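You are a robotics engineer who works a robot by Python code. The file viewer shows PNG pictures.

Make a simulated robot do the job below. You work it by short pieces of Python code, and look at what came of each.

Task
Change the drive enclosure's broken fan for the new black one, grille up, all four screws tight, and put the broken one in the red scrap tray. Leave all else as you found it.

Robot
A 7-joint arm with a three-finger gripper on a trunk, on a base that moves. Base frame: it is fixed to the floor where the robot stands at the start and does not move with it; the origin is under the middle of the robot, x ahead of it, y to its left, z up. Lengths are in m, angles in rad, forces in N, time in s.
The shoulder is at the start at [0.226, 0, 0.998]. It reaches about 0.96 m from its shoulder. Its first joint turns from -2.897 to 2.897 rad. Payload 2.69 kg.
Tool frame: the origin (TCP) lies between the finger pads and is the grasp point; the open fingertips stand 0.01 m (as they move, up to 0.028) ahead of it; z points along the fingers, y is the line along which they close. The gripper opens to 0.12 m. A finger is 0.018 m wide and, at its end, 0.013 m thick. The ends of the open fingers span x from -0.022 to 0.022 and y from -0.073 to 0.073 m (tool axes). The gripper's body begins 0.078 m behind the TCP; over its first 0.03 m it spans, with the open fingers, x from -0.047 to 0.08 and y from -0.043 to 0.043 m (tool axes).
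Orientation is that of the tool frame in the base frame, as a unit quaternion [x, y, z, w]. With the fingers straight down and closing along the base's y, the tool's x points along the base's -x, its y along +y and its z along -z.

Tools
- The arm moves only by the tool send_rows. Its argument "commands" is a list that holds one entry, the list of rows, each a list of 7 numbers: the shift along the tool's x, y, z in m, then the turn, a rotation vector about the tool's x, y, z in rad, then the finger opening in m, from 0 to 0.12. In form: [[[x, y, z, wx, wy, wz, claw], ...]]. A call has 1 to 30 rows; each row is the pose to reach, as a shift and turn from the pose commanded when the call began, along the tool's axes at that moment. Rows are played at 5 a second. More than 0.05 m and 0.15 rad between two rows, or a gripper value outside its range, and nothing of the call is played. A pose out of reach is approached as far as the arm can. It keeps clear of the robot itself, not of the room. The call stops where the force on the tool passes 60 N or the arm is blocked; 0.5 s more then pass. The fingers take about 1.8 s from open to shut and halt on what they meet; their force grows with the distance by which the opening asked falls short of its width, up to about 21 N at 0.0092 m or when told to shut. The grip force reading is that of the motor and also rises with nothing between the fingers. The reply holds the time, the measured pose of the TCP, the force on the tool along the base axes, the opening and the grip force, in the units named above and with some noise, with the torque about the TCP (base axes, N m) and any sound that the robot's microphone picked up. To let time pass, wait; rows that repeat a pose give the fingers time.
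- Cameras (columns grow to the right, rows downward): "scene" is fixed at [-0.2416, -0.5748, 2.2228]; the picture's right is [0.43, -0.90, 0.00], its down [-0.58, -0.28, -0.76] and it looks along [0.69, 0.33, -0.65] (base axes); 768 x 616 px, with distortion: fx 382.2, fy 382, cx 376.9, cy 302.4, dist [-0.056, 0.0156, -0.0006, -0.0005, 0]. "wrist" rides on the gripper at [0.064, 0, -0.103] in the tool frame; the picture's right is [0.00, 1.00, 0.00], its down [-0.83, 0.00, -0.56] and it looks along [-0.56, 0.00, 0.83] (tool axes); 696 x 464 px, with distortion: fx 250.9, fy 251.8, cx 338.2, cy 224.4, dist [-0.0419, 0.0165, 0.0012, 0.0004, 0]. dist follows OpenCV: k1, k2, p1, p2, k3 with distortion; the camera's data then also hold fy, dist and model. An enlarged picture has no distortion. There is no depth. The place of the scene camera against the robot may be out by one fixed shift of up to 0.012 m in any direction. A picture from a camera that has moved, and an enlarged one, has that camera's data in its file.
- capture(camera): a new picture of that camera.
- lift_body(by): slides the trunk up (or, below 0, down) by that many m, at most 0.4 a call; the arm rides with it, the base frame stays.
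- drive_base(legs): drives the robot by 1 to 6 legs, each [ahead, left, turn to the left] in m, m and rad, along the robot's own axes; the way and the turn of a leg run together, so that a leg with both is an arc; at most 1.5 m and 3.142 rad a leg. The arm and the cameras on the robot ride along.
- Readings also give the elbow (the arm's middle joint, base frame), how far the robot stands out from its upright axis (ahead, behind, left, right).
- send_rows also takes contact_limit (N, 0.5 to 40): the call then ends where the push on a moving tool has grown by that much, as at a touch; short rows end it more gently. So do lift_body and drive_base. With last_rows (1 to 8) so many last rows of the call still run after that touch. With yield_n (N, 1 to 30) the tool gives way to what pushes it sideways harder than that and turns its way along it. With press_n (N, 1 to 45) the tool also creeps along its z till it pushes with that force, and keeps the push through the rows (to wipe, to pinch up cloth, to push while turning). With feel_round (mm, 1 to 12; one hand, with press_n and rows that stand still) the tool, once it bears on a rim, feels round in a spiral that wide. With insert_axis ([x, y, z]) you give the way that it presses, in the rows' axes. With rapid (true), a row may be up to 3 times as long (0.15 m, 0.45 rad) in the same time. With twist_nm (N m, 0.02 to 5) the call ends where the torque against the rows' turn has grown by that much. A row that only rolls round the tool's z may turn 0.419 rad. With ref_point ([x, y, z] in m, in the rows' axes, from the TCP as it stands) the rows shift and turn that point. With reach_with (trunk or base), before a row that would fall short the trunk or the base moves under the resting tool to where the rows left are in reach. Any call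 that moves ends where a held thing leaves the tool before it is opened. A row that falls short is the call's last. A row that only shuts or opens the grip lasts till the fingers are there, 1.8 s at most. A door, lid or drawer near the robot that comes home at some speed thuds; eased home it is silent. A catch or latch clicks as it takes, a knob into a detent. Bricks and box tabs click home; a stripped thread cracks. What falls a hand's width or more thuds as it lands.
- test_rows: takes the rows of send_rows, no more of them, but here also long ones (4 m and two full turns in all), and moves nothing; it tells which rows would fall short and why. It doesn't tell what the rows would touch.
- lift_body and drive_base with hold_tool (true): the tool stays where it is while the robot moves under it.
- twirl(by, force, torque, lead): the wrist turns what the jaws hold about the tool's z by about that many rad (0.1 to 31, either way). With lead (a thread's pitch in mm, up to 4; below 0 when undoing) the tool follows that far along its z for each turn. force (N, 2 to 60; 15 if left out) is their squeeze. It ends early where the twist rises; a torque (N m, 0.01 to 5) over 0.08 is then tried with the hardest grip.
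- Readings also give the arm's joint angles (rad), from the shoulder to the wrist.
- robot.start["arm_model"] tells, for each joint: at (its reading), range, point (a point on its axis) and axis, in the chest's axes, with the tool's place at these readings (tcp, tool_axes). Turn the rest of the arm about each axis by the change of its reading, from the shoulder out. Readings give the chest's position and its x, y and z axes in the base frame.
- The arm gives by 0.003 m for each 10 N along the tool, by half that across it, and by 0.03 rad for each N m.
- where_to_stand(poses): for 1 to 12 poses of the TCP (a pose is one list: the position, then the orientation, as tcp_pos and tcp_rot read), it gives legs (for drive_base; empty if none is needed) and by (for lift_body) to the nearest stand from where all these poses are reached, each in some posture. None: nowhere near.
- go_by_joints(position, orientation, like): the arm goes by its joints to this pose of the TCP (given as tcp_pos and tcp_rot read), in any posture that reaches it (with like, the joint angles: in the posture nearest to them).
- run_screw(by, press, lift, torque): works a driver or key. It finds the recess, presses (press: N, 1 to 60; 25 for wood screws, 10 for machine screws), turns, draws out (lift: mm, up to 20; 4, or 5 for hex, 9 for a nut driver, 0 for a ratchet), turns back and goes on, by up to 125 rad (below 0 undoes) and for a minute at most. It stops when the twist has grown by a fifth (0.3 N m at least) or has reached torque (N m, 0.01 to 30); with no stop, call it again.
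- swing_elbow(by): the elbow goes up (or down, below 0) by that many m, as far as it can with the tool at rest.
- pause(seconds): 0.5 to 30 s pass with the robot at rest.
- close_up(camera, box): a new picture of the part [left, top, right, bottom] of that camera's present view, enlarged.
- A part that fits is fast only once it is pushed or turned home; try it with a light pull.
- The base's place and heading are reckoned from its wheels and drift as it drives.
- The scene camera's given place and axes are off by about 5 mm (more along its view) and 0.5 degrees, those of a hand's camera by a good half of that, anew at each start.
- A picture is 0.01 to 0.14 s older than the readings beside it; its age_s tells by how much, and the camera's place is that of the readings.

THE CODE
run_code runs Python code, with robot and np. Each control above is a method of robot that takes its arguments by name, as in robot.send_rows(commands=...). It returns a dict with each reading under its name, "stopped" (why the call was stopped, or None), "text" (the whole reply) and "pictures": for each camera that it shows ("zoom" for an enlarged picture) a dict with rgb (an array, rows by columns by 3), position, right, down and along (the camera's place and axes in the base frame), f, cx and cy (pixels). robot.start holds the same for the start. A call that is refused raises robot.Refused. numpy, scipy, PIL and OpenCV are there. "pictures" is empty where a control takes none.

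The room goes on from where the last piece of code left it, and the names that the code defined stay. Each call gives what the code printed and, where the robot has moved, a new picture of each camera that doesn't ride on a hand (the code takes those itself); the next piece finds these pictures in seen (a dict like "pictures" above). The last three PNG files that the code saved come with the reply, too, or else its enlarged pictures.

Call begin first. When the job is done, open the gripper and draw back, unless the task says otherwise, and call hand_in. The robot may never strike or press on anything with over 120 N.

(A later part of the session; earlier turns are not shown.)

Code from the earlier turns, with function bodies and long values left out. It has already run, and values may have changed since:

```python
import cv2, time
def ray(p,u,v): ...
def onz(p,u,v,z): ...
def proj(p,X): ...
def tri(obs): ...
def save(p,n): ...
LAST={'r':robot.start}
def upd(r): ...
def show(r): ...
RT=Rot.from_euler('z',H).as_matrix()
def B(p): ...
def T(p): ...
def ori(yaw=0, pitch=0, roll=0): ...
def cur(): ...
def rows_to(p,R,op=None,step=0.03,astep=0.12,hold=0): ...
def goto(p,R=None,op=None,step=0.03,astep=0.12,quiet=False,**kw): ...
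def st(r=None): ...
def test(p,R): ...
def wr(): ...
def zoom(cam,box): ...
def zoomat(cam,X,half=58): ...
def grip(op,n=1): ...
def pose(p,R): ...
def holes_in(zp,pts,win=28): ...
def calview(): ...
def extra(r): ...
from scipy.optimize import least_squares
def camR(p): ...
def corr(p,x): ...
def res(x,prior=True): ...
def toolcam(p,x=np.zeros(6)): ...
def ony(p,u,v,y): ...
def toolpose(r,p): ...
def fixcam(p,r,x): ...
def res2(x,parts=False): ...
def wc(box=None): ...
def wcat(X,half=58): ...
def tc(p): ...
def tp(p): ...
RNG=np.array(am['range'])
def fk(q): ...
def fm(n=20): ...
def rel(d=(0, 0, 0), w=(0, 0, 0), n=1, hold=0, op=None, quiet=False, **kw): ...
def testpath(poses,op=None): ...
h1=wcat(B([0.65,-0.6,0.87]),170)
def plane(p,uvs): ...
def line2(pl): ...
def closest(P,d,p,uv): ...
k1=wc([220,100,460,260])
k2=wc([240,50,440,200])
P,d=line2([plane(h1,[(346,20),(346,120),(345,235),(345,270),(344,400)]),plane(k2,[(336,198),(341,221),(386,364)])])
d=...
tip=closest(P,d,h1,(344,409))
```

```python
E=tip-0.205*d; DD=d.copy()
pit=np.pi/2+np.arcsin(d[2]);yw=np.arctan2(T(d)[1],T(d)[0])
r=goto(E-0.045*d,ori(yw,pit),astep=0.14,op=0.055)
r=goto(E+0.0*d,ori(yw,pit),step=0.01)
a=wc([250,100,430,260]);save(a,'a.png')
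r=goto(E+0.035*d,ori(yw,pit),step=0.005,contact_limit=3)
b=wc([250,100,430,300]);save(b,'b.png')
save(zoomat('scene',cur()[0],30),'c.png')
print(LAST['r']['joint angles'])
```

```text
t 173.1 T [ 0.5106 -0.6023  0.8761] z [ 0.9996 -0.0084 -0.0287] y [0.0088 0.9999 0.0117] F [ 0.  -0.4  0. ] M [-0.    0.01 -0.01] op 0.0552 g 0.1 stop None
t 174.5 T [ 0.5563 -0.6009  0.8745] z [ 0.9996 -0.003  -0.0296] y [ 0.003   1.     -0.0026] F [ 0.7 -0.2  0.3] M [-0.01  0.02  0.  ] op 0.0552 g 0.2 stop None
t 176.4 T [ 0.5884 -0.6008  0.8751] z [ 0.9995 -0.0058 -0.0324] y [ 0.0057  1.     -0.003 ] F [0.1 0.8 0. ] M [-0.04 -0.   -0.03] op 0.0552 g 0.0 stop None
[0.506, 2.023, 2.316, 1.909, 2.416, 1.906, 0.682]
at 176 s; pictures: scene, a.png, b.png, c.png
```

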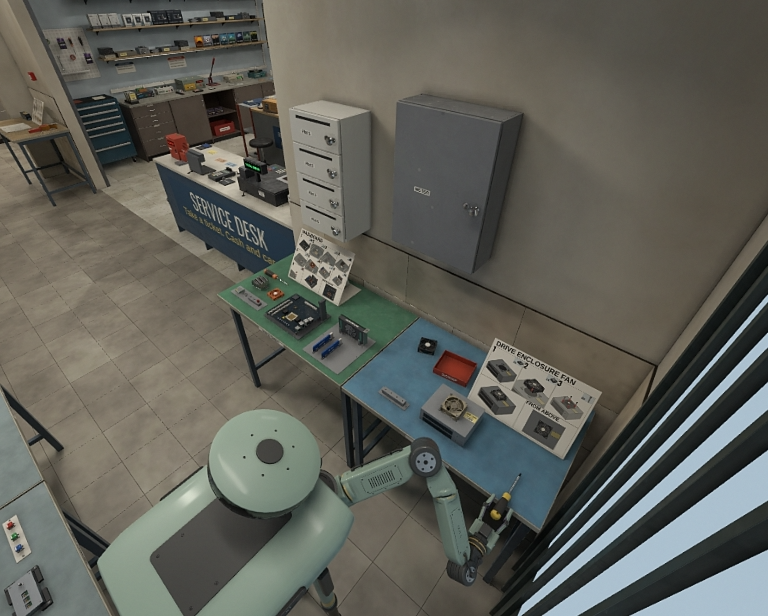

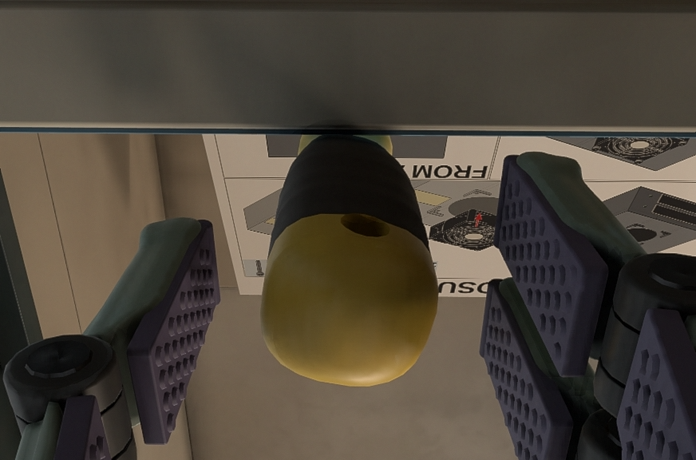

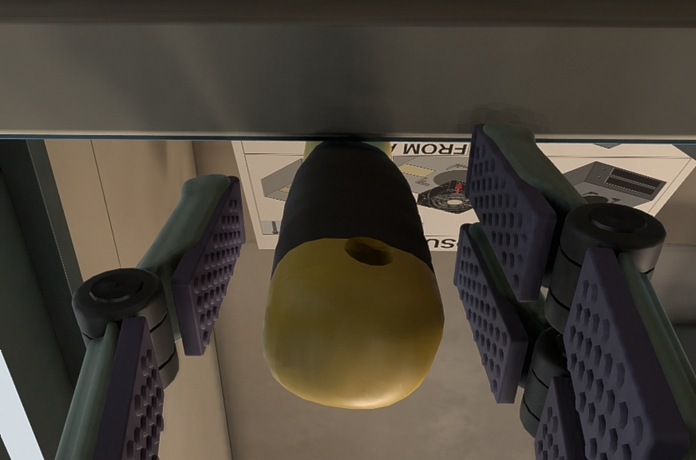

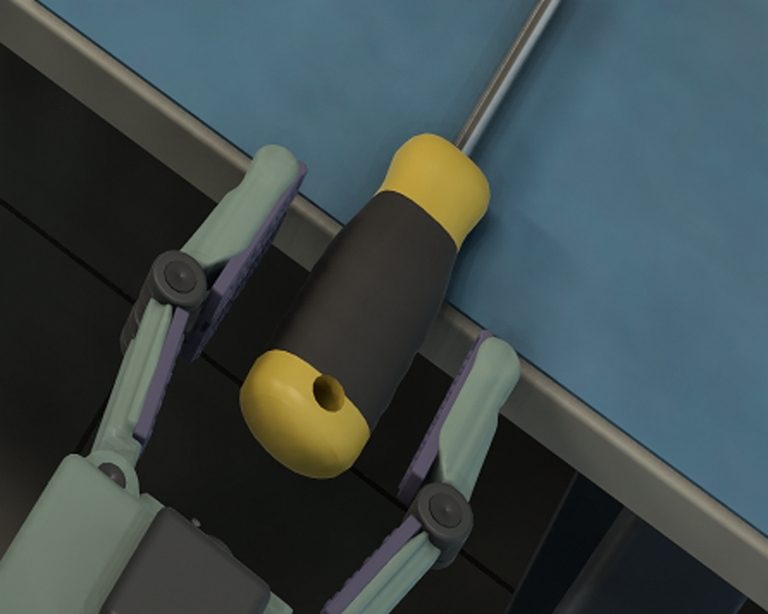

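```python
for p,uv in ((a,(349,305)),(b,(353,330))):
    q=tc(p);o,dd=ray(q,*uv);print('at x=0:',o+dd*(0-o[0])/dd[0])
X,e=tri([(a,349,305),(b,353,330),(k2,386,364),(k1,345,165)]);t,R=tp(b);print(R.T@(X-t),e)
r=rel((0.003,0.0005,0),n=2,contact_limit=3)
grip(0.04);grip(0.0,3)
print(fm(3))
c=wc([250,100,430,300])
EDGE_POSE=cur()
r=rel((0,0,0.01),n=4)
print(fm(6))
c2=wc([250,100,430,300]);save(np.hstack([c['rgb'][:,180:520],c2['rgb'][:,180:520]]),'a.png')
save(zoomat('scene',cur()[0]+B([0.05,0,0]),40),'b.png')
```

```text
at x=0: [ 0.     -0.0011  0.0094]
at x=0: [ 0.     -0.0006 -0.0221]
[ 0.0011 -0.0017 -0.0227] [0.00064, 0.00118, 0.00092, 0.00071]
t 177.0 T [ 0.5908 -0.5989  0.8738] z [ 0.9996 -0.003  -0.0296] y [ 0.003   1.     -0.0026] F [-0.1  0.1  0.2] M [-0.    0.01 -0.03] op 0.0552 g 0.0 stop None
t 177.8 T [ 0.5907 -0.599   0.8739] z [ 0.9996 -0.003  -0.0268] y [ 0.003   1.     -0.0022] F [-0.  -0.7 -0.6] M [-0.   -0.03 -0.02] op 0.0403 g 0.0 stop None
   >> mean force: [0.28, 0.46, 0.06]
t 179.0 T [ 0.5906 -0.599   0.8739] z [ 0.9995 -0.0073 -0.0294] y [ 0.0071  1.     -0.0041] F [-0.4 -0.3  0.4] M [-0.02 -0.03  0.03] op 0.0327 g 20.9 stop None
   >> mean force: [-0.27, -0.08, 0.47]
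(array([-0.1452, -0.4028,  0.1533]), array([-0.0078, -0.0471, -0.0067]))
t 181.8 T [ 0.5911 -0.6006  0.8849] z [ 0.9995 -0.0073 -0.0294] y [ 0.0071  1.     -0.0041] F [-1.  -0.4 -1. ] M [0.04 0.07 0.02] op 0.0327 g 21.3 stop None
(array([ 0.1116,  0.0721, -0.92  ]), array([0.0185, 0.0396, 0.005 ]))
at 185 s; pictures: scene, a.png, b.png
```

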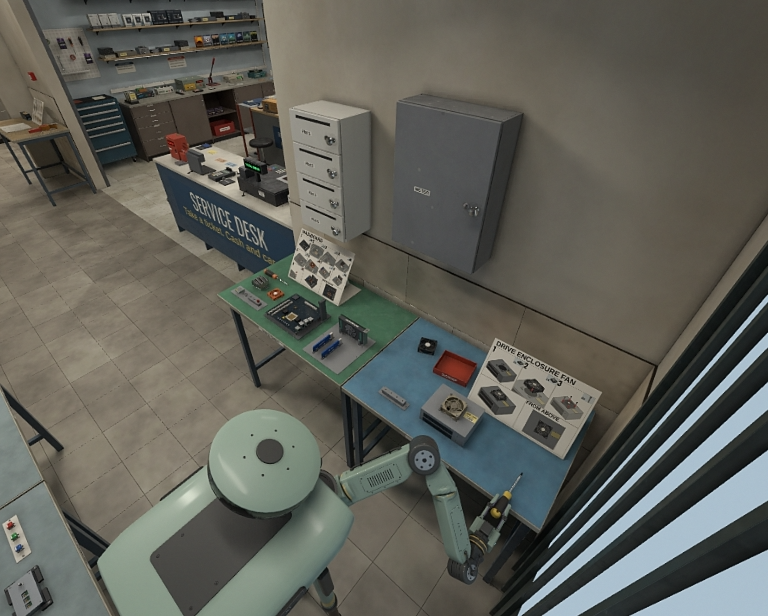

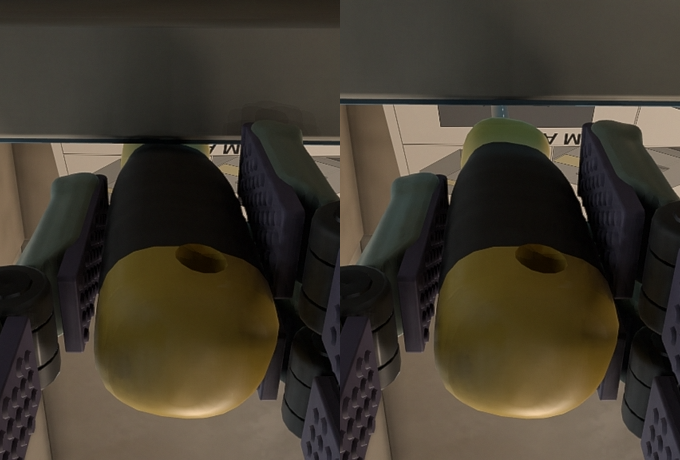

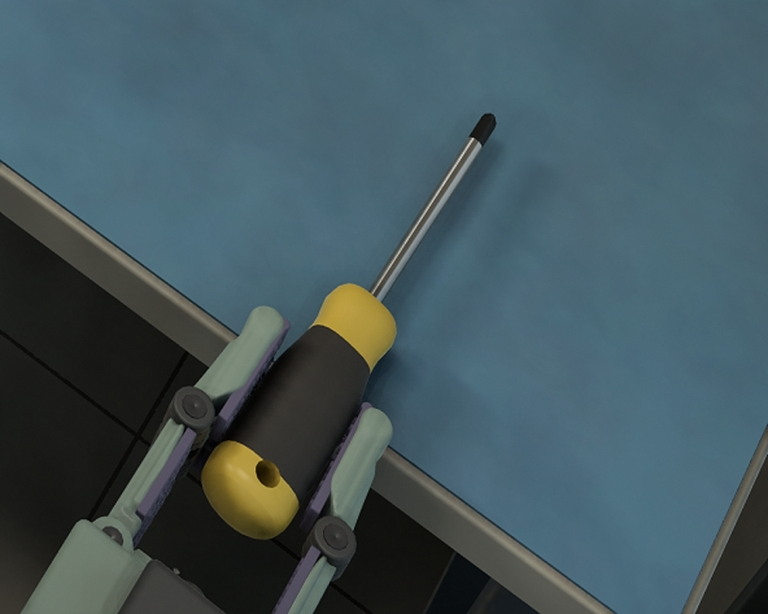

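```python
r=rel((0,0,0.04),n=8)
testpath([(B([0.63,-0.60,1.0]),ori(0,1.4)),(B([0.68,-0.58,1.09]),ori(0,0))])
r=goto(B([0.63,-0.60,1.0]),ori(0,1.4),step=0.012,astep=0.05)
r=goto(B([0.68,-0.58,1.09]),ori(0,0),step=0.012,astep=0.07)
print(LAST['r']['joint angles'])
save(wc(),'a.png')
m1=wc([270,80,410,290]);save(m1,'b.png')
s1=zoomat('scene',cur()[0]+B([0.0,0,-0.08]),45);save(s1,'c.png')
```

```text
t 186.8 T [ 0.5918 -0.5988  0.9258] z [ 0.9995 -0.0044 -0.0298] y [ 0.0044  1.     -0.0012] F [-0.1 -0.  -1.2] M [ 0.03  0.04 -0.01] op 0.0327 g 21.4 stop None
[1, 3] every row is in reach
t 188.7 T [ 0.6303 -0.6014  0.9989] z [ 0.9853 -0.0023 -0.171 ] y [0.0027 1.     0.0023] F [ 0.4 -0.5 -1. ] M [-0.01  0.02  0.02] op 0.0327 g 20.9 stop None
t 193.1 T [ 0.6792 -0.5781  1.0891] z [ 0.0003 -0.002  -1.    ] y [ 0.0008  1.     -0.002 ] F [ 0.8 -0.1 -1.6] M [ 0.02 -0.01 -0.03] op 0.0327 g 21.0 stop None
[0.527, 2.08, 1.827, 0.271, 1.183, 1.993, 2.325]
at 193 s; pictures: scene, a.png, b.png, c.png
```

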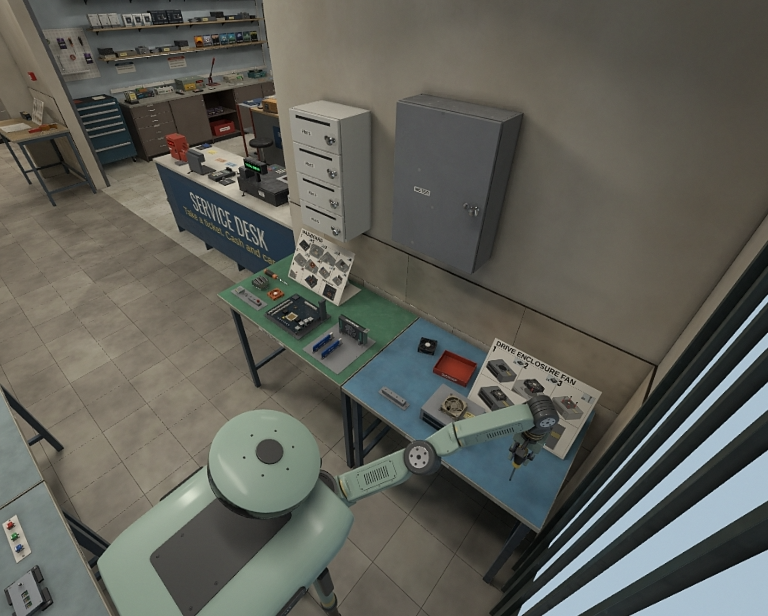

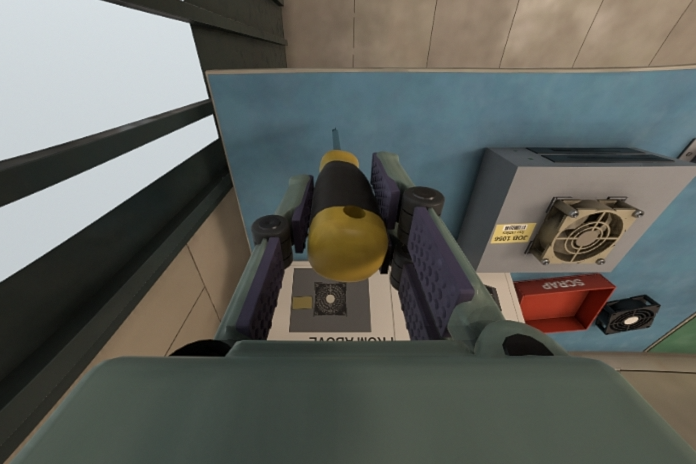

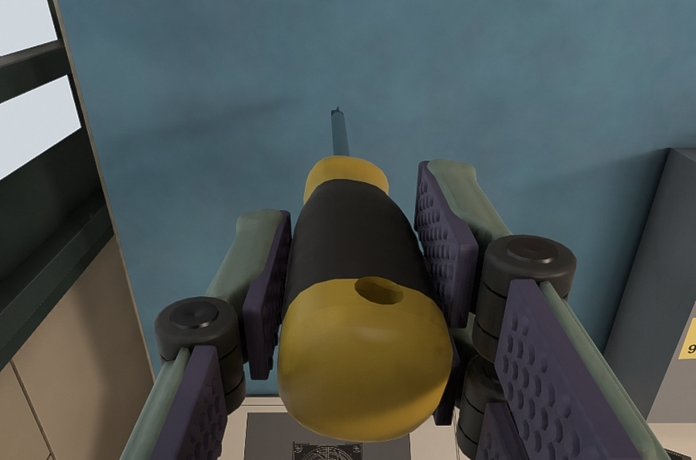

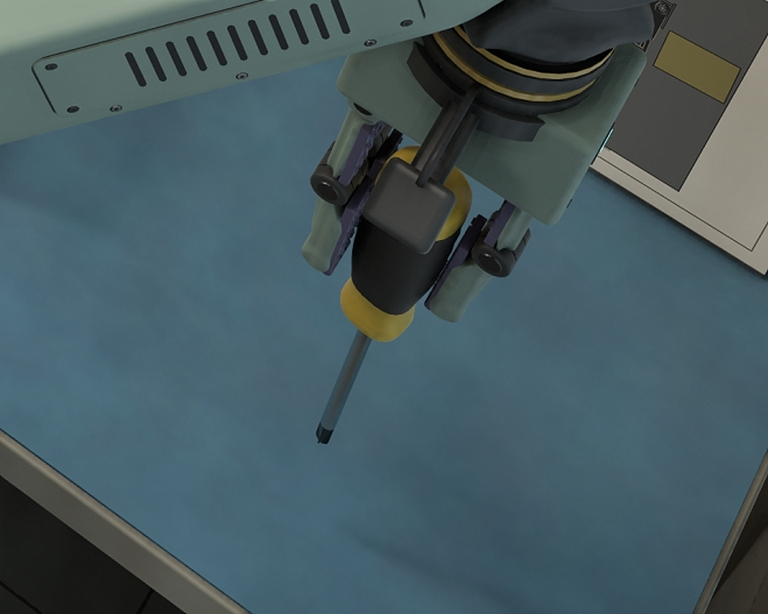

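```python
m2=wc([306,108,366,168]);save(m2,'a.png')
q=tc(m1)
for zz in (0.165,0.17,0.175): print(onz(q,336,106,zz))
print('collar',onz(q,346,186,0.06),'rear',onz(q,364,350,-0.024))
print(tri([(m1,336,106),(s1,321,444)]))
```

```text
[ 0.0044 -0.0058  0.165 ]
[ 0.0033 -0.0059  0.17  ]
[ 0.0022 -0.0059  0.175 ]
collar [ 0.0038 -0.0016  0.06  ] rear [ 0.0034  0.0014 -0.024 ]
(array([ 0.5061, -0.7426,  0.8784]), [0.00335, 0.00335])
at 193 s; pictures: a.png
```

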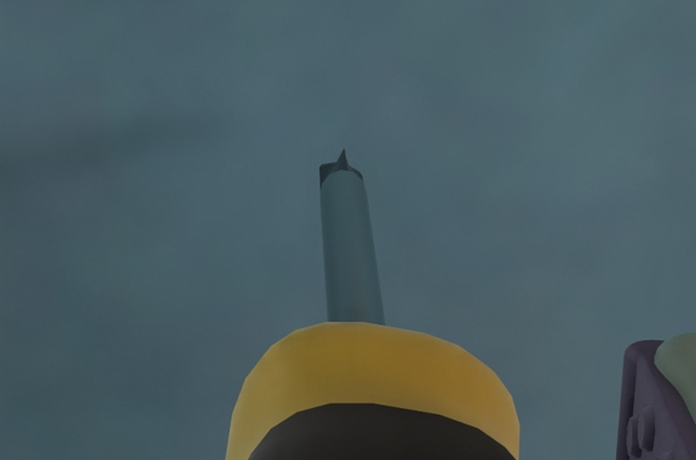

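```python
from scipy.optimize import minimize
def maxz(dist,m=0.0):
    def f(q): return -fk(q)[0][2]
    cons=[{'type':'eq','fun':lambda q:np.r_[fk(q)[0][:2]-[0.1+dist,0],fk(q)[1][:2,2]]}]
    b=[(lo+m,hi-m) for lo,hi in RNG]
    s=minimize(f,np.array([-0.8,2.0,1.2,1.5,1.2,1.9,0]),constraints=cons,bounds=b,method='SLSQP')
    return round(-s.fun+1.036,4),np.round(s.x,2),s.success
for dist in (0.25,0.3,0.35,0.4,0.45,0.5,0.55,0.6):
    print(dist,maxz(dist),maxz(dist,0.05)[0])
print(LAST['r']['trunk travel left (down, up)'],LAST['r']['chest position'])
```

```text
0.25 (np.float64(1.2028), array([-1.33,  2.16,  0.68,  1.91,  0.61,  2.01, -0.  ]), True) 1.1716
0.3 (np.float64(1.1984), array([-1.23,  2.16,  0.8 ,  1.82,  0.72,  2.01, -0.  ]), True) 1.1668
0.35 (np.float64(1.1937), array([-1.12,  2.16,  0.92,  1.71,  0.81,  2.01, -0.  ]), True) 1.162
0.4 (np.float64(1.1888), array([-1.01,  2.16,  1.03,  1.58,  0.9 ,  2.01, -0.  ]), True) 1.1571
0.45 (np.float64(1.1838), array([-0.9 ,  2.16,  1.14,  1.42,  0.98,  2.01, -0.  ]), True) 1.1522
0.5 (np.float64(1.1787), array([-0.77,  2.16,  1.26,  1.24,  1.06,  2.01,  0.  ]), True) 1.1472
0.55 (np.float64(1.1731), array([-0.61,  2.16,  1.39,  1.01,  1.12,  2.01,  0.  ]), True) 1.1421
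0.6 (np.float64(1.1661), array([-0.4 ,  2.16,  1.6 ,  0.68,  1.15,  2.01,  0.  ]), True) 1.1361
[-0.574, 0.039] [0.027, -0.1905, 0.9967]
at 193 s; pictures: none, as the robot has not moved
```

```python
r=upd(robot.lift_body(by=0.038));st(r);print(r['trunk travel left (down, up)'])
r=goto(B([0.53,-0.42,1.14]),ori(0,0),step=0.02)
print(r['joint angles'])
r=upd(robot.drive_base(legs=[[0.20,-0.10,0]]));st(r);print(r['text'])
W=wc();save(W,'a.png')
```

```text
t 194.2 T [ 0.6799 -0.5785  1.127 ] z [ 0.  0. -1.] y [-0.0012  1.      0.    ] F [ 0.6  0.4 -1.9] M [-0.01  0.02  0.  ] op 0.0327 g 20.6 stop None
[-0.612, 0.001]
t 196.9 T [ 0.5302 -0.4217  1.1394] z [ 0.  0. -1.] y [0.0008 1.     0.    ] F [ 1.2  0.1 -0.8] M [0.04 0.   0.  ] op 0.0327 g 21.0 stop None
[-0.391, 2.124, 1.14, 1.623, 0.958, 1.902, 1.677]
t 199.1 T [ 0.7265 -0.5195  1.1399] z [ 0.002   0.0003 -1.    ] y [0.0008 1.     0.0003] F [ 0.4  0.  -1.5] M [-0.01 -0.01  0.  ] op 0.0327 g 21.2 stop None
time: 199.1
tcp_pos: [0.563, -0.6933, 1.1399]
tcp_rot: [0.134, 0.991, 0.0, 0.001]
force: [0.4, -0.1, -1.5]
moment: [-0.01, -0.01, 0.0]
opening: 0.0327
grasp_force: 21.2
joint angles: [-0.389, 2.124, 1.141, 1.621, 0.958, 1.902, 1.679]
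elbow: [0.5874, -0.3571, 1.2378]
trunk travel left (down, up): [-0.613, 0.0]
robot x, y, heading: [0.0693, -0.3006, -0.273]
stands out: [0.626, 0.306, 0.306, 0.306]
chest position: [0.1914, -0.3354, 1.036]
chest axes: [[0.9636, -0.2675, 0.0002], [0.2675, 0.9636, 0.0], [-0.0002, 0.0001, 1.0]]
at 199 s; pictures: scene, a.png
```

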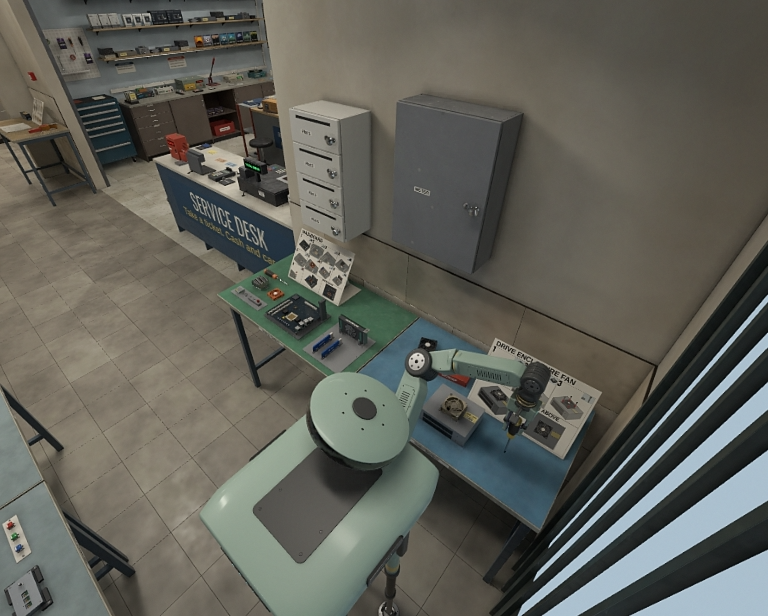

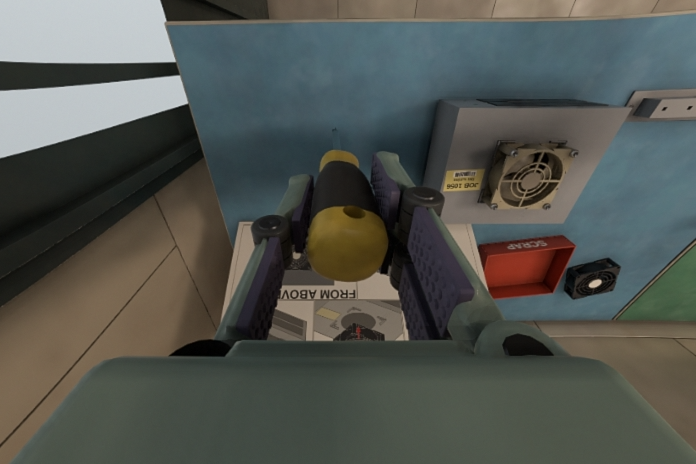

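```python
print(onz(tc(m2),342,190,0.155))
r=goto(B([0.73,-0.50,1.045]),ori(0,0),step=0.02,quiet=True)
r=rel((0,0,-0.025),n=20,contact_limit=2.5)
print(fm(4));st()
m3=wc([306,108,366,168]);save(m3,'a.png')
s1=zoomat('scene',cur()[0]+B([0.0,0,-0.12]),35);save(s1,'b.png')
```

```text
[ 0.0015 -0.005   0.155 ]
t 204.0 T [ 0.73   -0.4998  1.029 ] z [ 0.002   0.0003 -1.    ] y [0.0008 1.     0.0003] F [0.7 0.7 0.4] M [-0.    0.01  0.  ] op 0.0327 g 20.7 stop stopped in row 15: the force on the tool changed by as much as was asked; the commanded pose now lies on the row's line, as far along as the tool got
   >> stopped in row 15: the force on the tool changed by as much as was asked; the commanded pose now lies on the row's line, as far along as the tool got
(array([ 0.0562, -0.1479,  0.085 ]), array([ 0.0016, -0.0151,  0.005 ]))
t 206.0 T [ 0.73   -0.4998  1.0291] z [ 0.002   0.0003 -1.    ] y [0.0008 1.     0.0003] F [ 0.2  0.1 -0.2] M [-0.04 -0.02 -0.01] op 0.0327 g 20.8 stop None
at 206 s; pictures: scene, a.png, b.png
```

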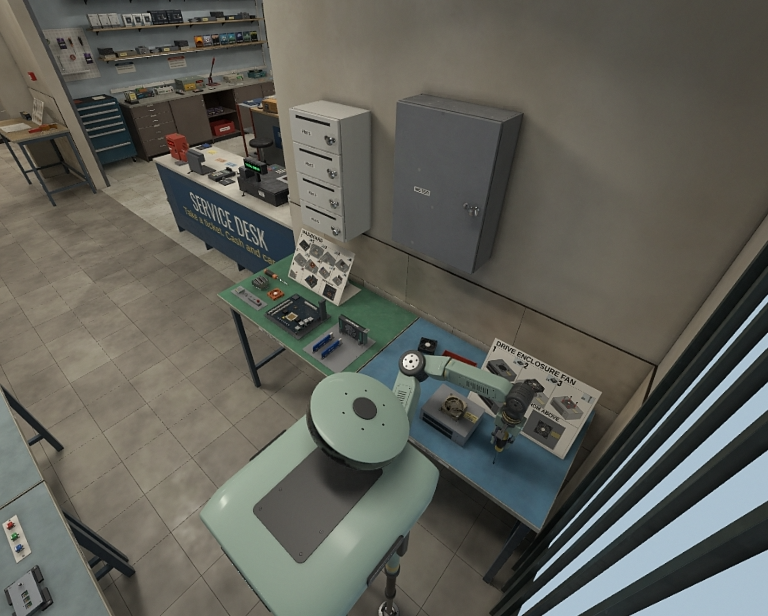

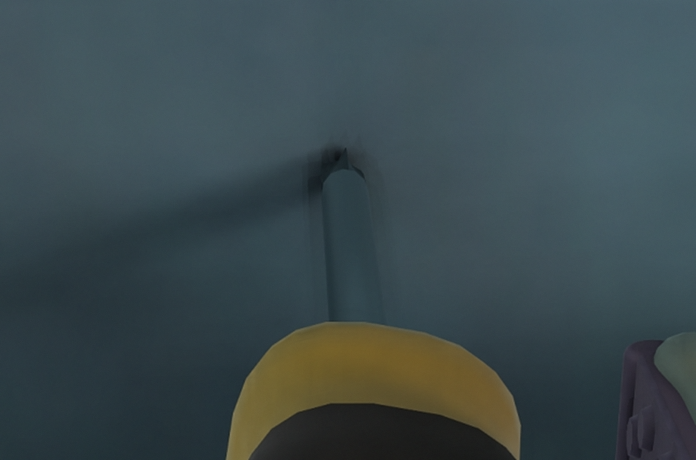

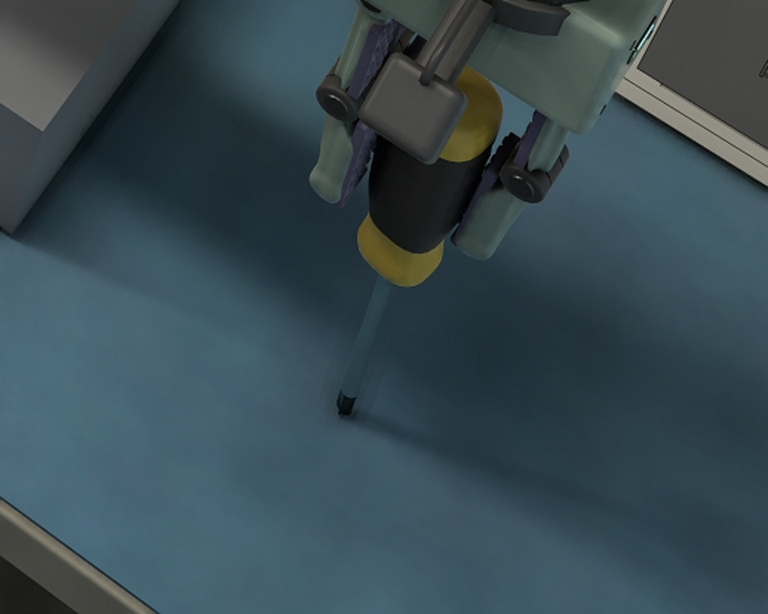

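```python
HT=0.168
def tipoff(p,uv): return onz(tc(p),*uv,HT)
print(tipoff(m3,(341,160)))
r=rel((0,0,-0.0015),n=2,hold=2)
r=rel((-0.001,-0.006,0),n=6,hold=2)
m4=wc([306,108,366,168])
r=rel((0,0,0.008),n=4,hold=2)
m5=wc([306,108,366,168])
save(np.hstack([m['rgb'][80:400,200:520] for m in (m3,m4,m5)]),'a.png')
save(wc([270,80,410,290]),'b.png')
```

```text
[ 0.0023 -0.0053  0.168 ]
t 206.9 T [ 0.73   -0.4998  1.029 ] z [ 0.002   0.0003 -1.    ] y [0.0008 1.     0.0003] F [ 0.6 -0.9  3.3] M [ 0.02 -0.   -0.02] op 0.0327 g 20.5 stop None
   >> mean force: [0.49, -0.26, 2.65]
t 208.6 T [ 0.728  -0.5033  1.0288] z [ 0.0054  0.0048 -1.    ] y [0.0008 1.     0.0048] F [1.2 1.7 2.7] M [ 0.17 -0.11 -0.02] op 0.0327 g 20.7 stop None
   >> mean force: [0.29, 0.69, 2.34]
t 209.9 T [ 0.7297 -0.5045  1.0357] z [ 0.0005 -0.004  -1.    ] y [-0.0012  1.     -0.004 ] F [ 0.1  0.4 -0.9] M [ 0.03  0.02 -0.02] op 0.0327 g 21.0 stop None
   >> mean force: [-0.27, -0.18, -0.65]
at 210 s; pictures: scene, a.png, b.png
```

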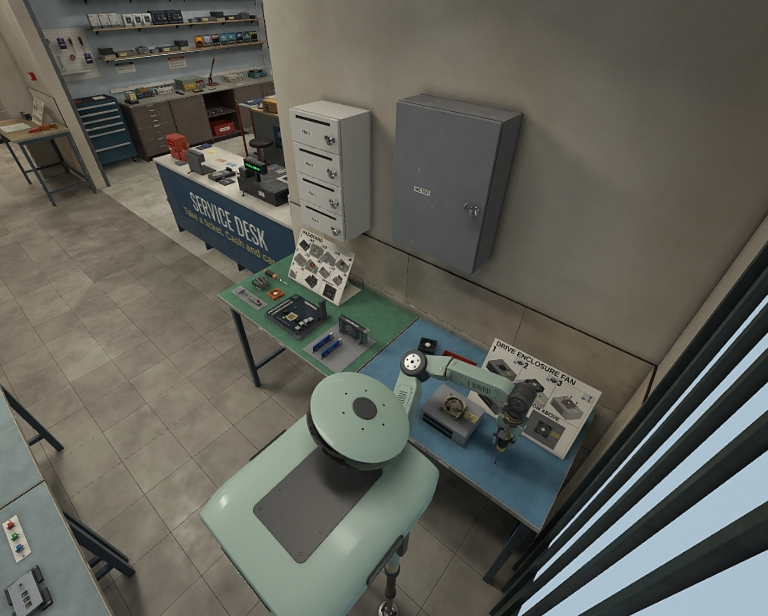

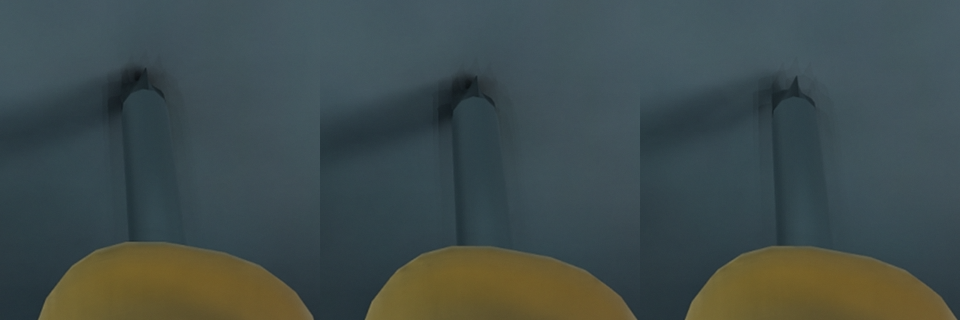

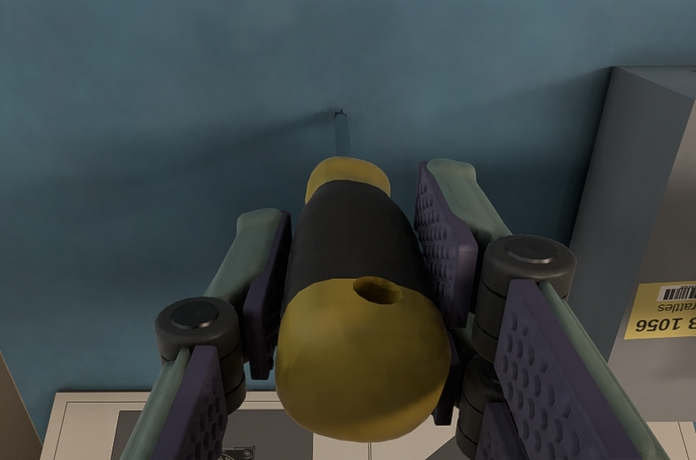

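```python
def mark(p,pts,col=(255,0,0),r=3):
    im=p['rgb'].copy()
    for u,v in proj(p,np.array(pts)): cv2.circle(im,(int(round(u)),int(round(v))),r,col,1)
    return im
r=rel((0,0,-0.009),n=6,hold=2)
r=rel((-0.001,-0.008,0),n=8,hold=2)
m4=wc([306,108,366,168])
r=rel((0,0,0.009),n=4,hold=2)
m5=wc([306,108,366,168])
save(np.hstack([mark(tc(m),[[0,0,HT],[0,0,HT-0.0155]])[80:400,200:520] for m in (m3,m4,m5)]),'a.png')
save(wc([270,80,410,290]),'b.png')
```

```text
t 211.6 T [ 0.7271 -0.5058  1.0297] z [ 0.0037  0.0025 -1.    ] y [0.0008 1.     0.0025] F [0.3 0.3 5.6] M [ 0.05 -0.08  0.01] op 0.0327 g 21.5 stop None
   >> mean force: [0.31, 0.55, 2.98]
t 213.7 T [ 0.7287 -0.5112  1.0281] z [ 0.0001  0.0141 -0.9999] y [0.0008 0.9999 0.0141] F [-1.3  1.9  4.3] M [0.44 0.12 0.01] op 0.032 g 20.8 stop None
   >> mean force: [-0.34, 3.12, 5.09]
t 215.0 T [ 0.729  -0.513   1.0364] z [ 0.  0. -1.] y [0.0008 1.     0.    ] F [-0.8 -0.7 -1.1] M [-0.01 -0.01  0.  ] op 0.032 g 20.8 stop None
   >> mean force: [0.11, -0.09, -1.02]
at 215 s; pictures: scene, a.png, b.png
```

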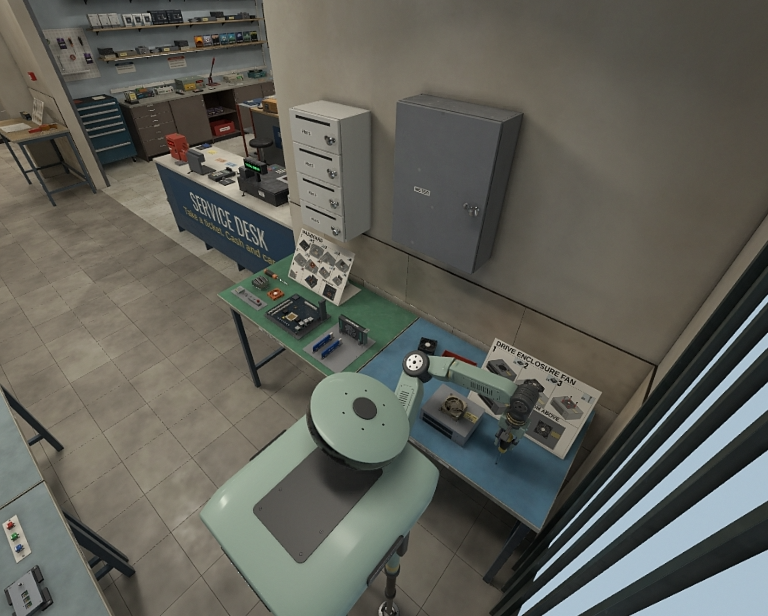

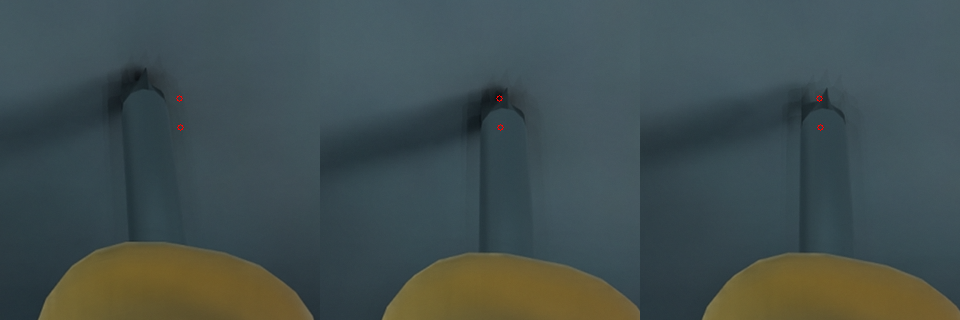

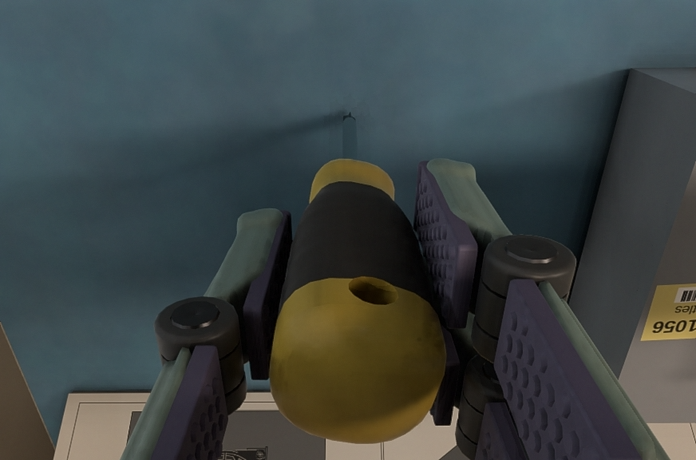

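```python
r=goto(B([0.74,-0.50,1.15]),ori(0,0),step=0.02,quiet=True)
r=goto(B([0.81,-0.278,1.15]),ori(0,0),step=0.02)
print(r['text'])
n1=wc([280,70,400,170]);save(n1,'a.png')
r=goto(B([0.81,-0.278,1.15]),ori(1.57,0),step=0.02)
print(r['text'])
n2=wc([280,70,400,170]);save(n2,'b.png')
```

```text
t 219.5 T [ 0.8098 -0.2777  1.148 ] z [ 0.  0. -1.] y [0.0008 1.     0.    ] F [-0.5 -0.7 -0.3] M [ 0.    0.03 -0.02] op 0.032 g 20.7 stop None
time: 219.5
tcp_pos: [0.7074, -0.4822, 1.148]
tcp_rot: [0.134, 0.991, 0.0, 0.0]
force: [-0.7, -0.5, -0.3]
moment: [0.01, 0.03, -0.02]
opening: 0.032
grasp_force: 20.7
joint angles: [-0.902, 2.033, 1.063, 1.573, 1.051, 2.018, 2.225]
elbow: [0.5584, -0.2009, 1.2123]
joints allow a turn about the tool's z of: [0.698, -5.236]
trunk travel left (down, up): [-0.613, 0.0]
robot x, y, heading: [0.0696, -0.3008, -0.273]
stands out: [0.714, 0.306, 0.306, 0.306]
chest position: [0.1919, -0.3357, 1.0356]
chest axes: [[0.9635, -0.2675, -0.0001], [0.2675, 0.9635, 0.0], [0.0001, -0.0001, 1.0]]
t 222.6 T [ 0.8108 -0.2781  1.1497] z [-0.0012 -0.0016 -1.    ] y [-1.     -0.0042  0.0012] F [ 0.8 -0.6 -2.1] M [0.   0.02 0.  ] op 0.032 g 20.9 stop None
time: 222.6
tcp_pos: [0.7082, -0.4829, 1.1497]
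tcp_rot: [-0.608, 0.794, 0.0, -0.001]
force: [0.6, -0.8, -2.1]
moment: [0.01, 0.02, 0.0]
opening: 0.032
grasp_force: 20.9
joint angles: [-0.956, 2.129, 1.141, 1.573, 0.967, 1.932, 0.712]
elbow: [0.541, -0.1978, 1.2409]
joints allow a turn about the tool's z of: [2.269, -3.665]
trunk travel left (down, up): [-0.613, 0.0]
robot x, y, heading: [0.0696, -0.3008, -0.273]
stands out: [0.714, 0.306, 0.306, 0.306]
chest position: [0.1929, -0.3347, 1.0368]
chest axes: [[0.9636, -0.2675, -0.0002], [0.2675, 0.9636, 0.0], [0.0002, -0.0001, 1.0]]
at 223 s; pictures: scene, a.png, b.png
```

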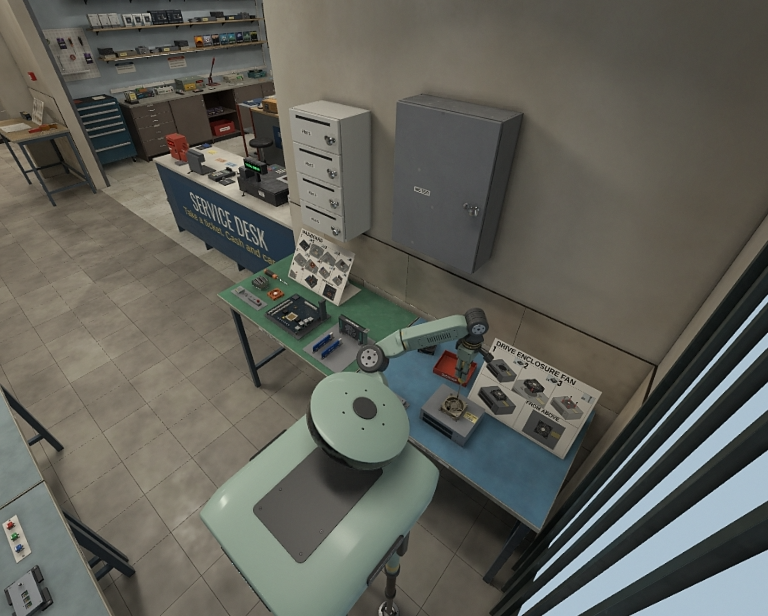

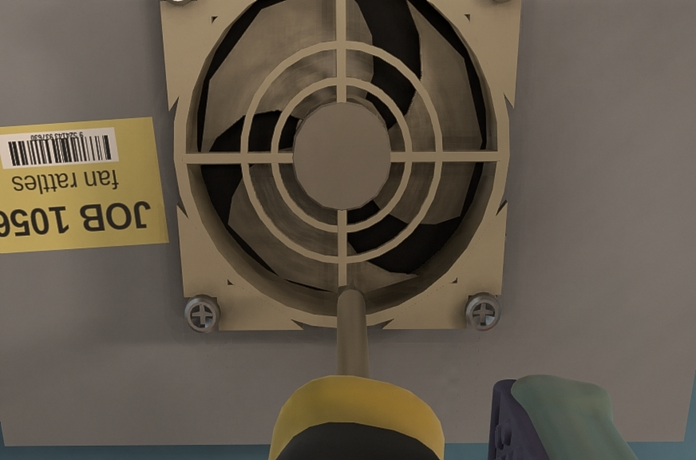

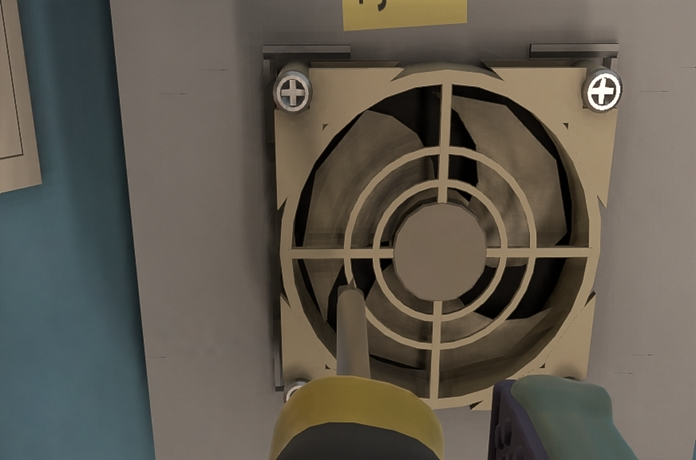

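```python
r=goto(B([0.825,-0.278,1.148]),ori(0,0),step=0.02)
n3=wc([284,48,404,128]);save(n3,'a.png')
```

```text
t 225.8 T [ 0.8252 -0.279   1.1478] z [-0.004  -0.0005 -1.    ] y [ 0.0048  1.     -0.0005] F [-0.4 -0.5 -0.7] M [0.02 0.01 0.02] op 0.032 g 21.0 stop None
at 226 s; pictures: scene, a.png
```

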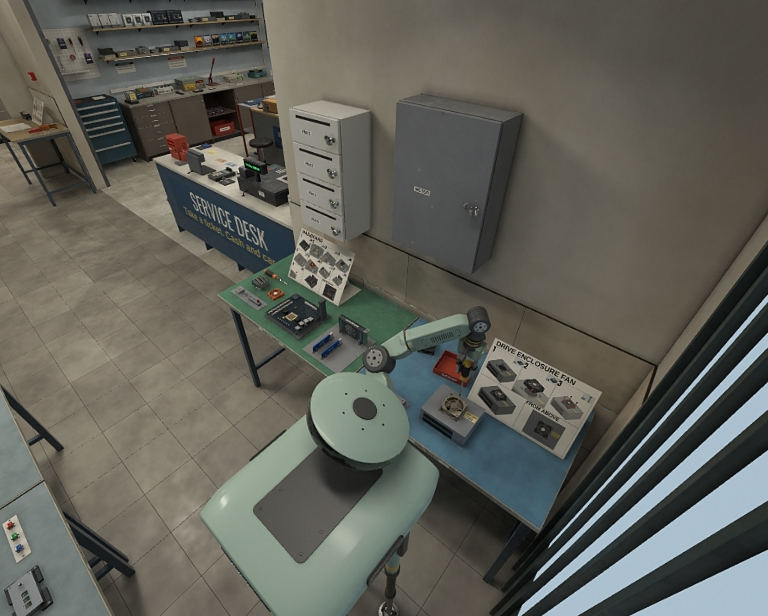

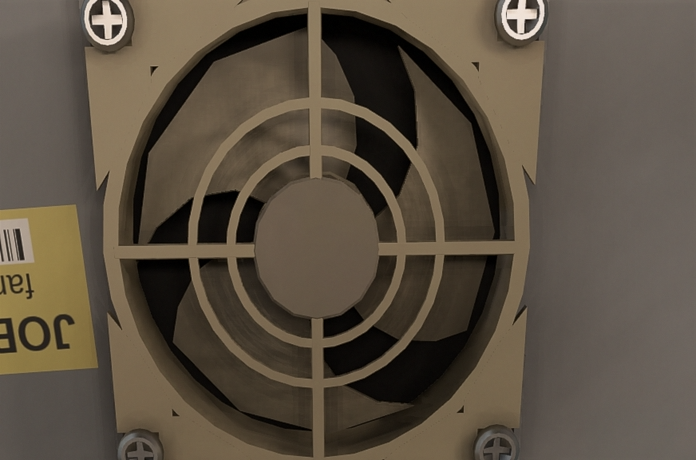

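```python
SQ=np.array([[-1,-1],[-1,1],[1,-1],[1,1]])*0.03575   # near-right, near-left, far-right, far-left
def sqpts(x): 
    c,s_=np.cos(x[3]),np.sin(x[3]); return np.array([B([x[0]+c*a-s_*b,x[1]+s_*a+c*b,x[2]]) for a,b in SQ])
def fitsq(obs,x0=(0.79,-0.278,0.962,0),z=None):
    def f(x):
        P=sqpts(x);o=[]
        for p,i,uv in obs: o+=list(proj(p,P[i])[0]-uv)
        if z is not None:o.append((x[2]-z)*1e6)
        return o
    s=least_squares(f,x0,x_scale=0.001);return s.x,np.round(s.fun,1)
o3=[(n3,0,(108,20)),(n3,1,(521,14)),(n3,2,(140,450)),(n3,3,(497,446))]
o1=[(n1,2,(202,314)),(n1,3,(483,312))];o2=[(n2,2,(292,92)),(n2,0,(602,90))]
for o in (o3,o1,o2,o1+o2+o3): print(fitsq(o))
for o in (o3,o1,o2): print(fitsq(o,z=0.9605))
```

```text
(array([ 0.7879, -0.2812,  0.9566,  0.0111]), array([ 0.7, -1. , -0.8, -0.7,  1.5,  1.1, -1.4,  0.9]))
(array([ 0.7872, -0.2802,  0.958 ,  0.01  ]), array([ 0., -0.,  0., -0.]))
(array([ 0.7871, -0.2805,  0.9588,  0.011 ]), array([ 0., -0., -0., -0.]))
(array([ 0.7876, -0.2808,  0.9575,  0.011 ]), array([-1.9,  1.4, -2.5,  1.2, -2.1, -2.3, -3.2, -2.3,  1.8, -3. ,  1.9, -2.7,  2.6,  0.7,  0.8,  0.5]))
(array([ 0.7877, -0.2812,  0.9605,  0.0111]), array([-2.3, -3.1,  2.1, -2.9, -0.6,  4.5,  0.8,  4.2, -0. ]))
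(array([ 0.7866, -0.2802,  0.9605,  0.01  ]), array([-1.2,  0.1,  1.2,  0.1, -0. ]))
(array([ 0.7873, -0.2806,  0.9605,  0.0107]), array([-0.9,  0. ,  0.9,  0.1, -0. ]))
at 226 s; pictures: none, as the robot has not moved
```

```python
XQ=np.array([0.7874,-0.2807,0.960,0.011]);SP=sqpts(XQ)
TIP=np.array([0.0,0.0004,HT])
def over(P,h,yaw=0.0,**kw):
    R=ori(yaw,0);return goto(P+[0,0,h]-R@TIP,R,**kw)
r=over(SP[0],0.02,step=0.02,quiet=True)
r=over(SP[0],0.008,step=0.004)
v=wc([305,95,425,175]);t,R=tp(v)
im=mark(v,list(SP));
for u_,v_ in proj(v,t+R@TIP): cv2.circle(im,(int(u_),int(v_)),3,(0,255,0),1)
save(im,'a.png');print(T(t+R@TIP),T(SP[0]))
save(zoomat('scene',SP[0]+B([-0.02,0,0.02]),25),'b.png')
```

```text
t 228.6 T [ 0.7522 -0.3171  1.1351] z [ 0.002   0.0003 -1.    ] y [0.0008 1.     0.0003] F [-0.5 -0.4 -1. ] M [ 0.02  0.01 -0.02] op 0.032 g 21.3 stop None
[ 0.7524 -0.3166  0.9663] [ 0.752  -0.3168  0.96  ]
at 229 s; pictures: scene, a.png, b.png
```

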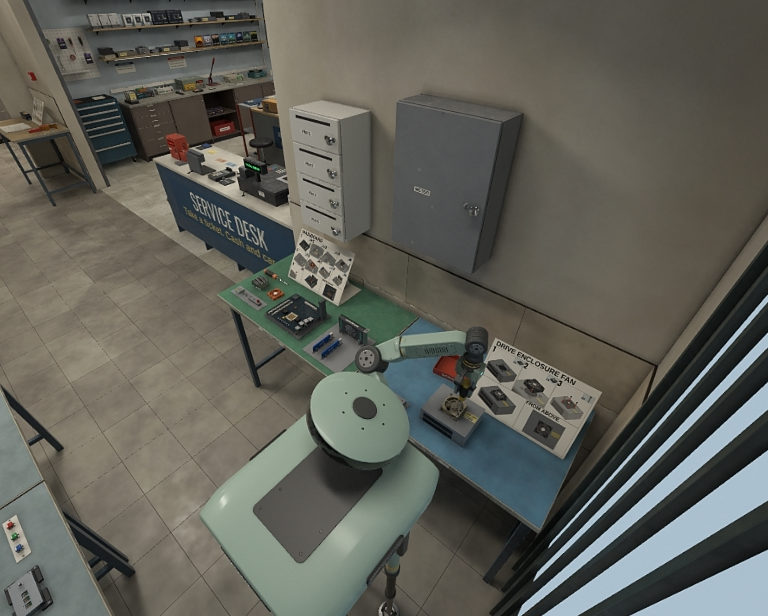

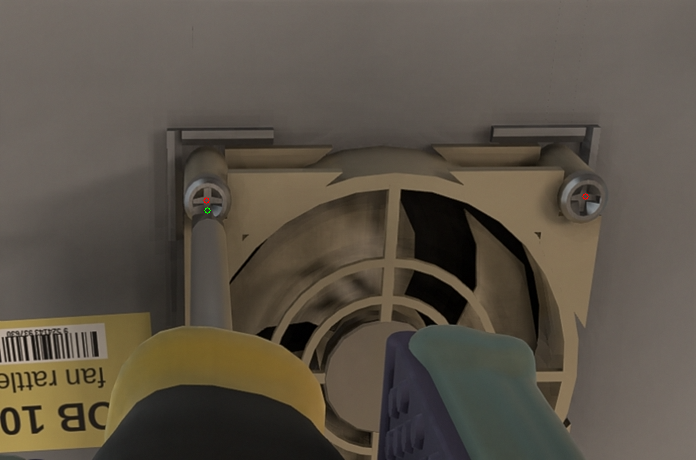

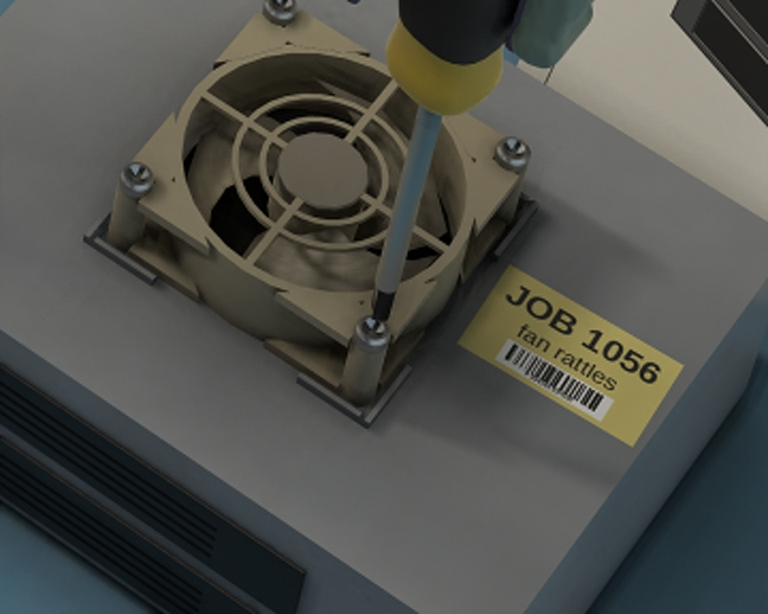

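```python
r=upd(robot.run_screw(by=-12.5,press=10,lift=4));print(r['text']);st()
v=wc();save(v,'c.png')
v=wcat(SP[0],45);save(v,'a.png')
save(zoomat('scene',SP[0]+B([-0.02,0,0.02]),25),'b.png')
```

```text
time: 275.9
tcp_pos: [0.6419, -0.5033, 1.1318]
tcp_rot: [0.989, -0.147, 0.002, 0.002]
force: [0.7, 0.9, -1.6]
moment: [0.01, 0.06, 0.0]
opening: 0.032
grasp_force: 21.2
joint angles: [-1.047, 2.169, 1.08, 1.799, 0.853, 1.82, -0.976]
elbow: [0.5156, -0.1828, 1.2553]
trunk travel left (down, up): [-0.615, -0.001]
robot x, y, heading: [0.0696, -0.3008, -0.273]
stands out: [0.691, 0.306, 0.306, 0.306]
chest position: [0.1921, -0.3341, 1.0375]
chest axes: [[0.9636, -0.2675, 0.0], [0.2675, 0.9636, 0.0], [0.0, 0.0, 1.0]]
turned: -12.479
t 275.9 T [ 0.7523 -0.3154  1.1318] z [ 0.0045 -0.0035 -1.    ] y [-0.0271 -0.9996  0.0034] F [ 0.4  1.1 -1.6] M [-0.01  0.06  0.  ] op 0.032 g 21.2 stop None
at 276 s; pictures: scene, c.png, a.png, b.png
```

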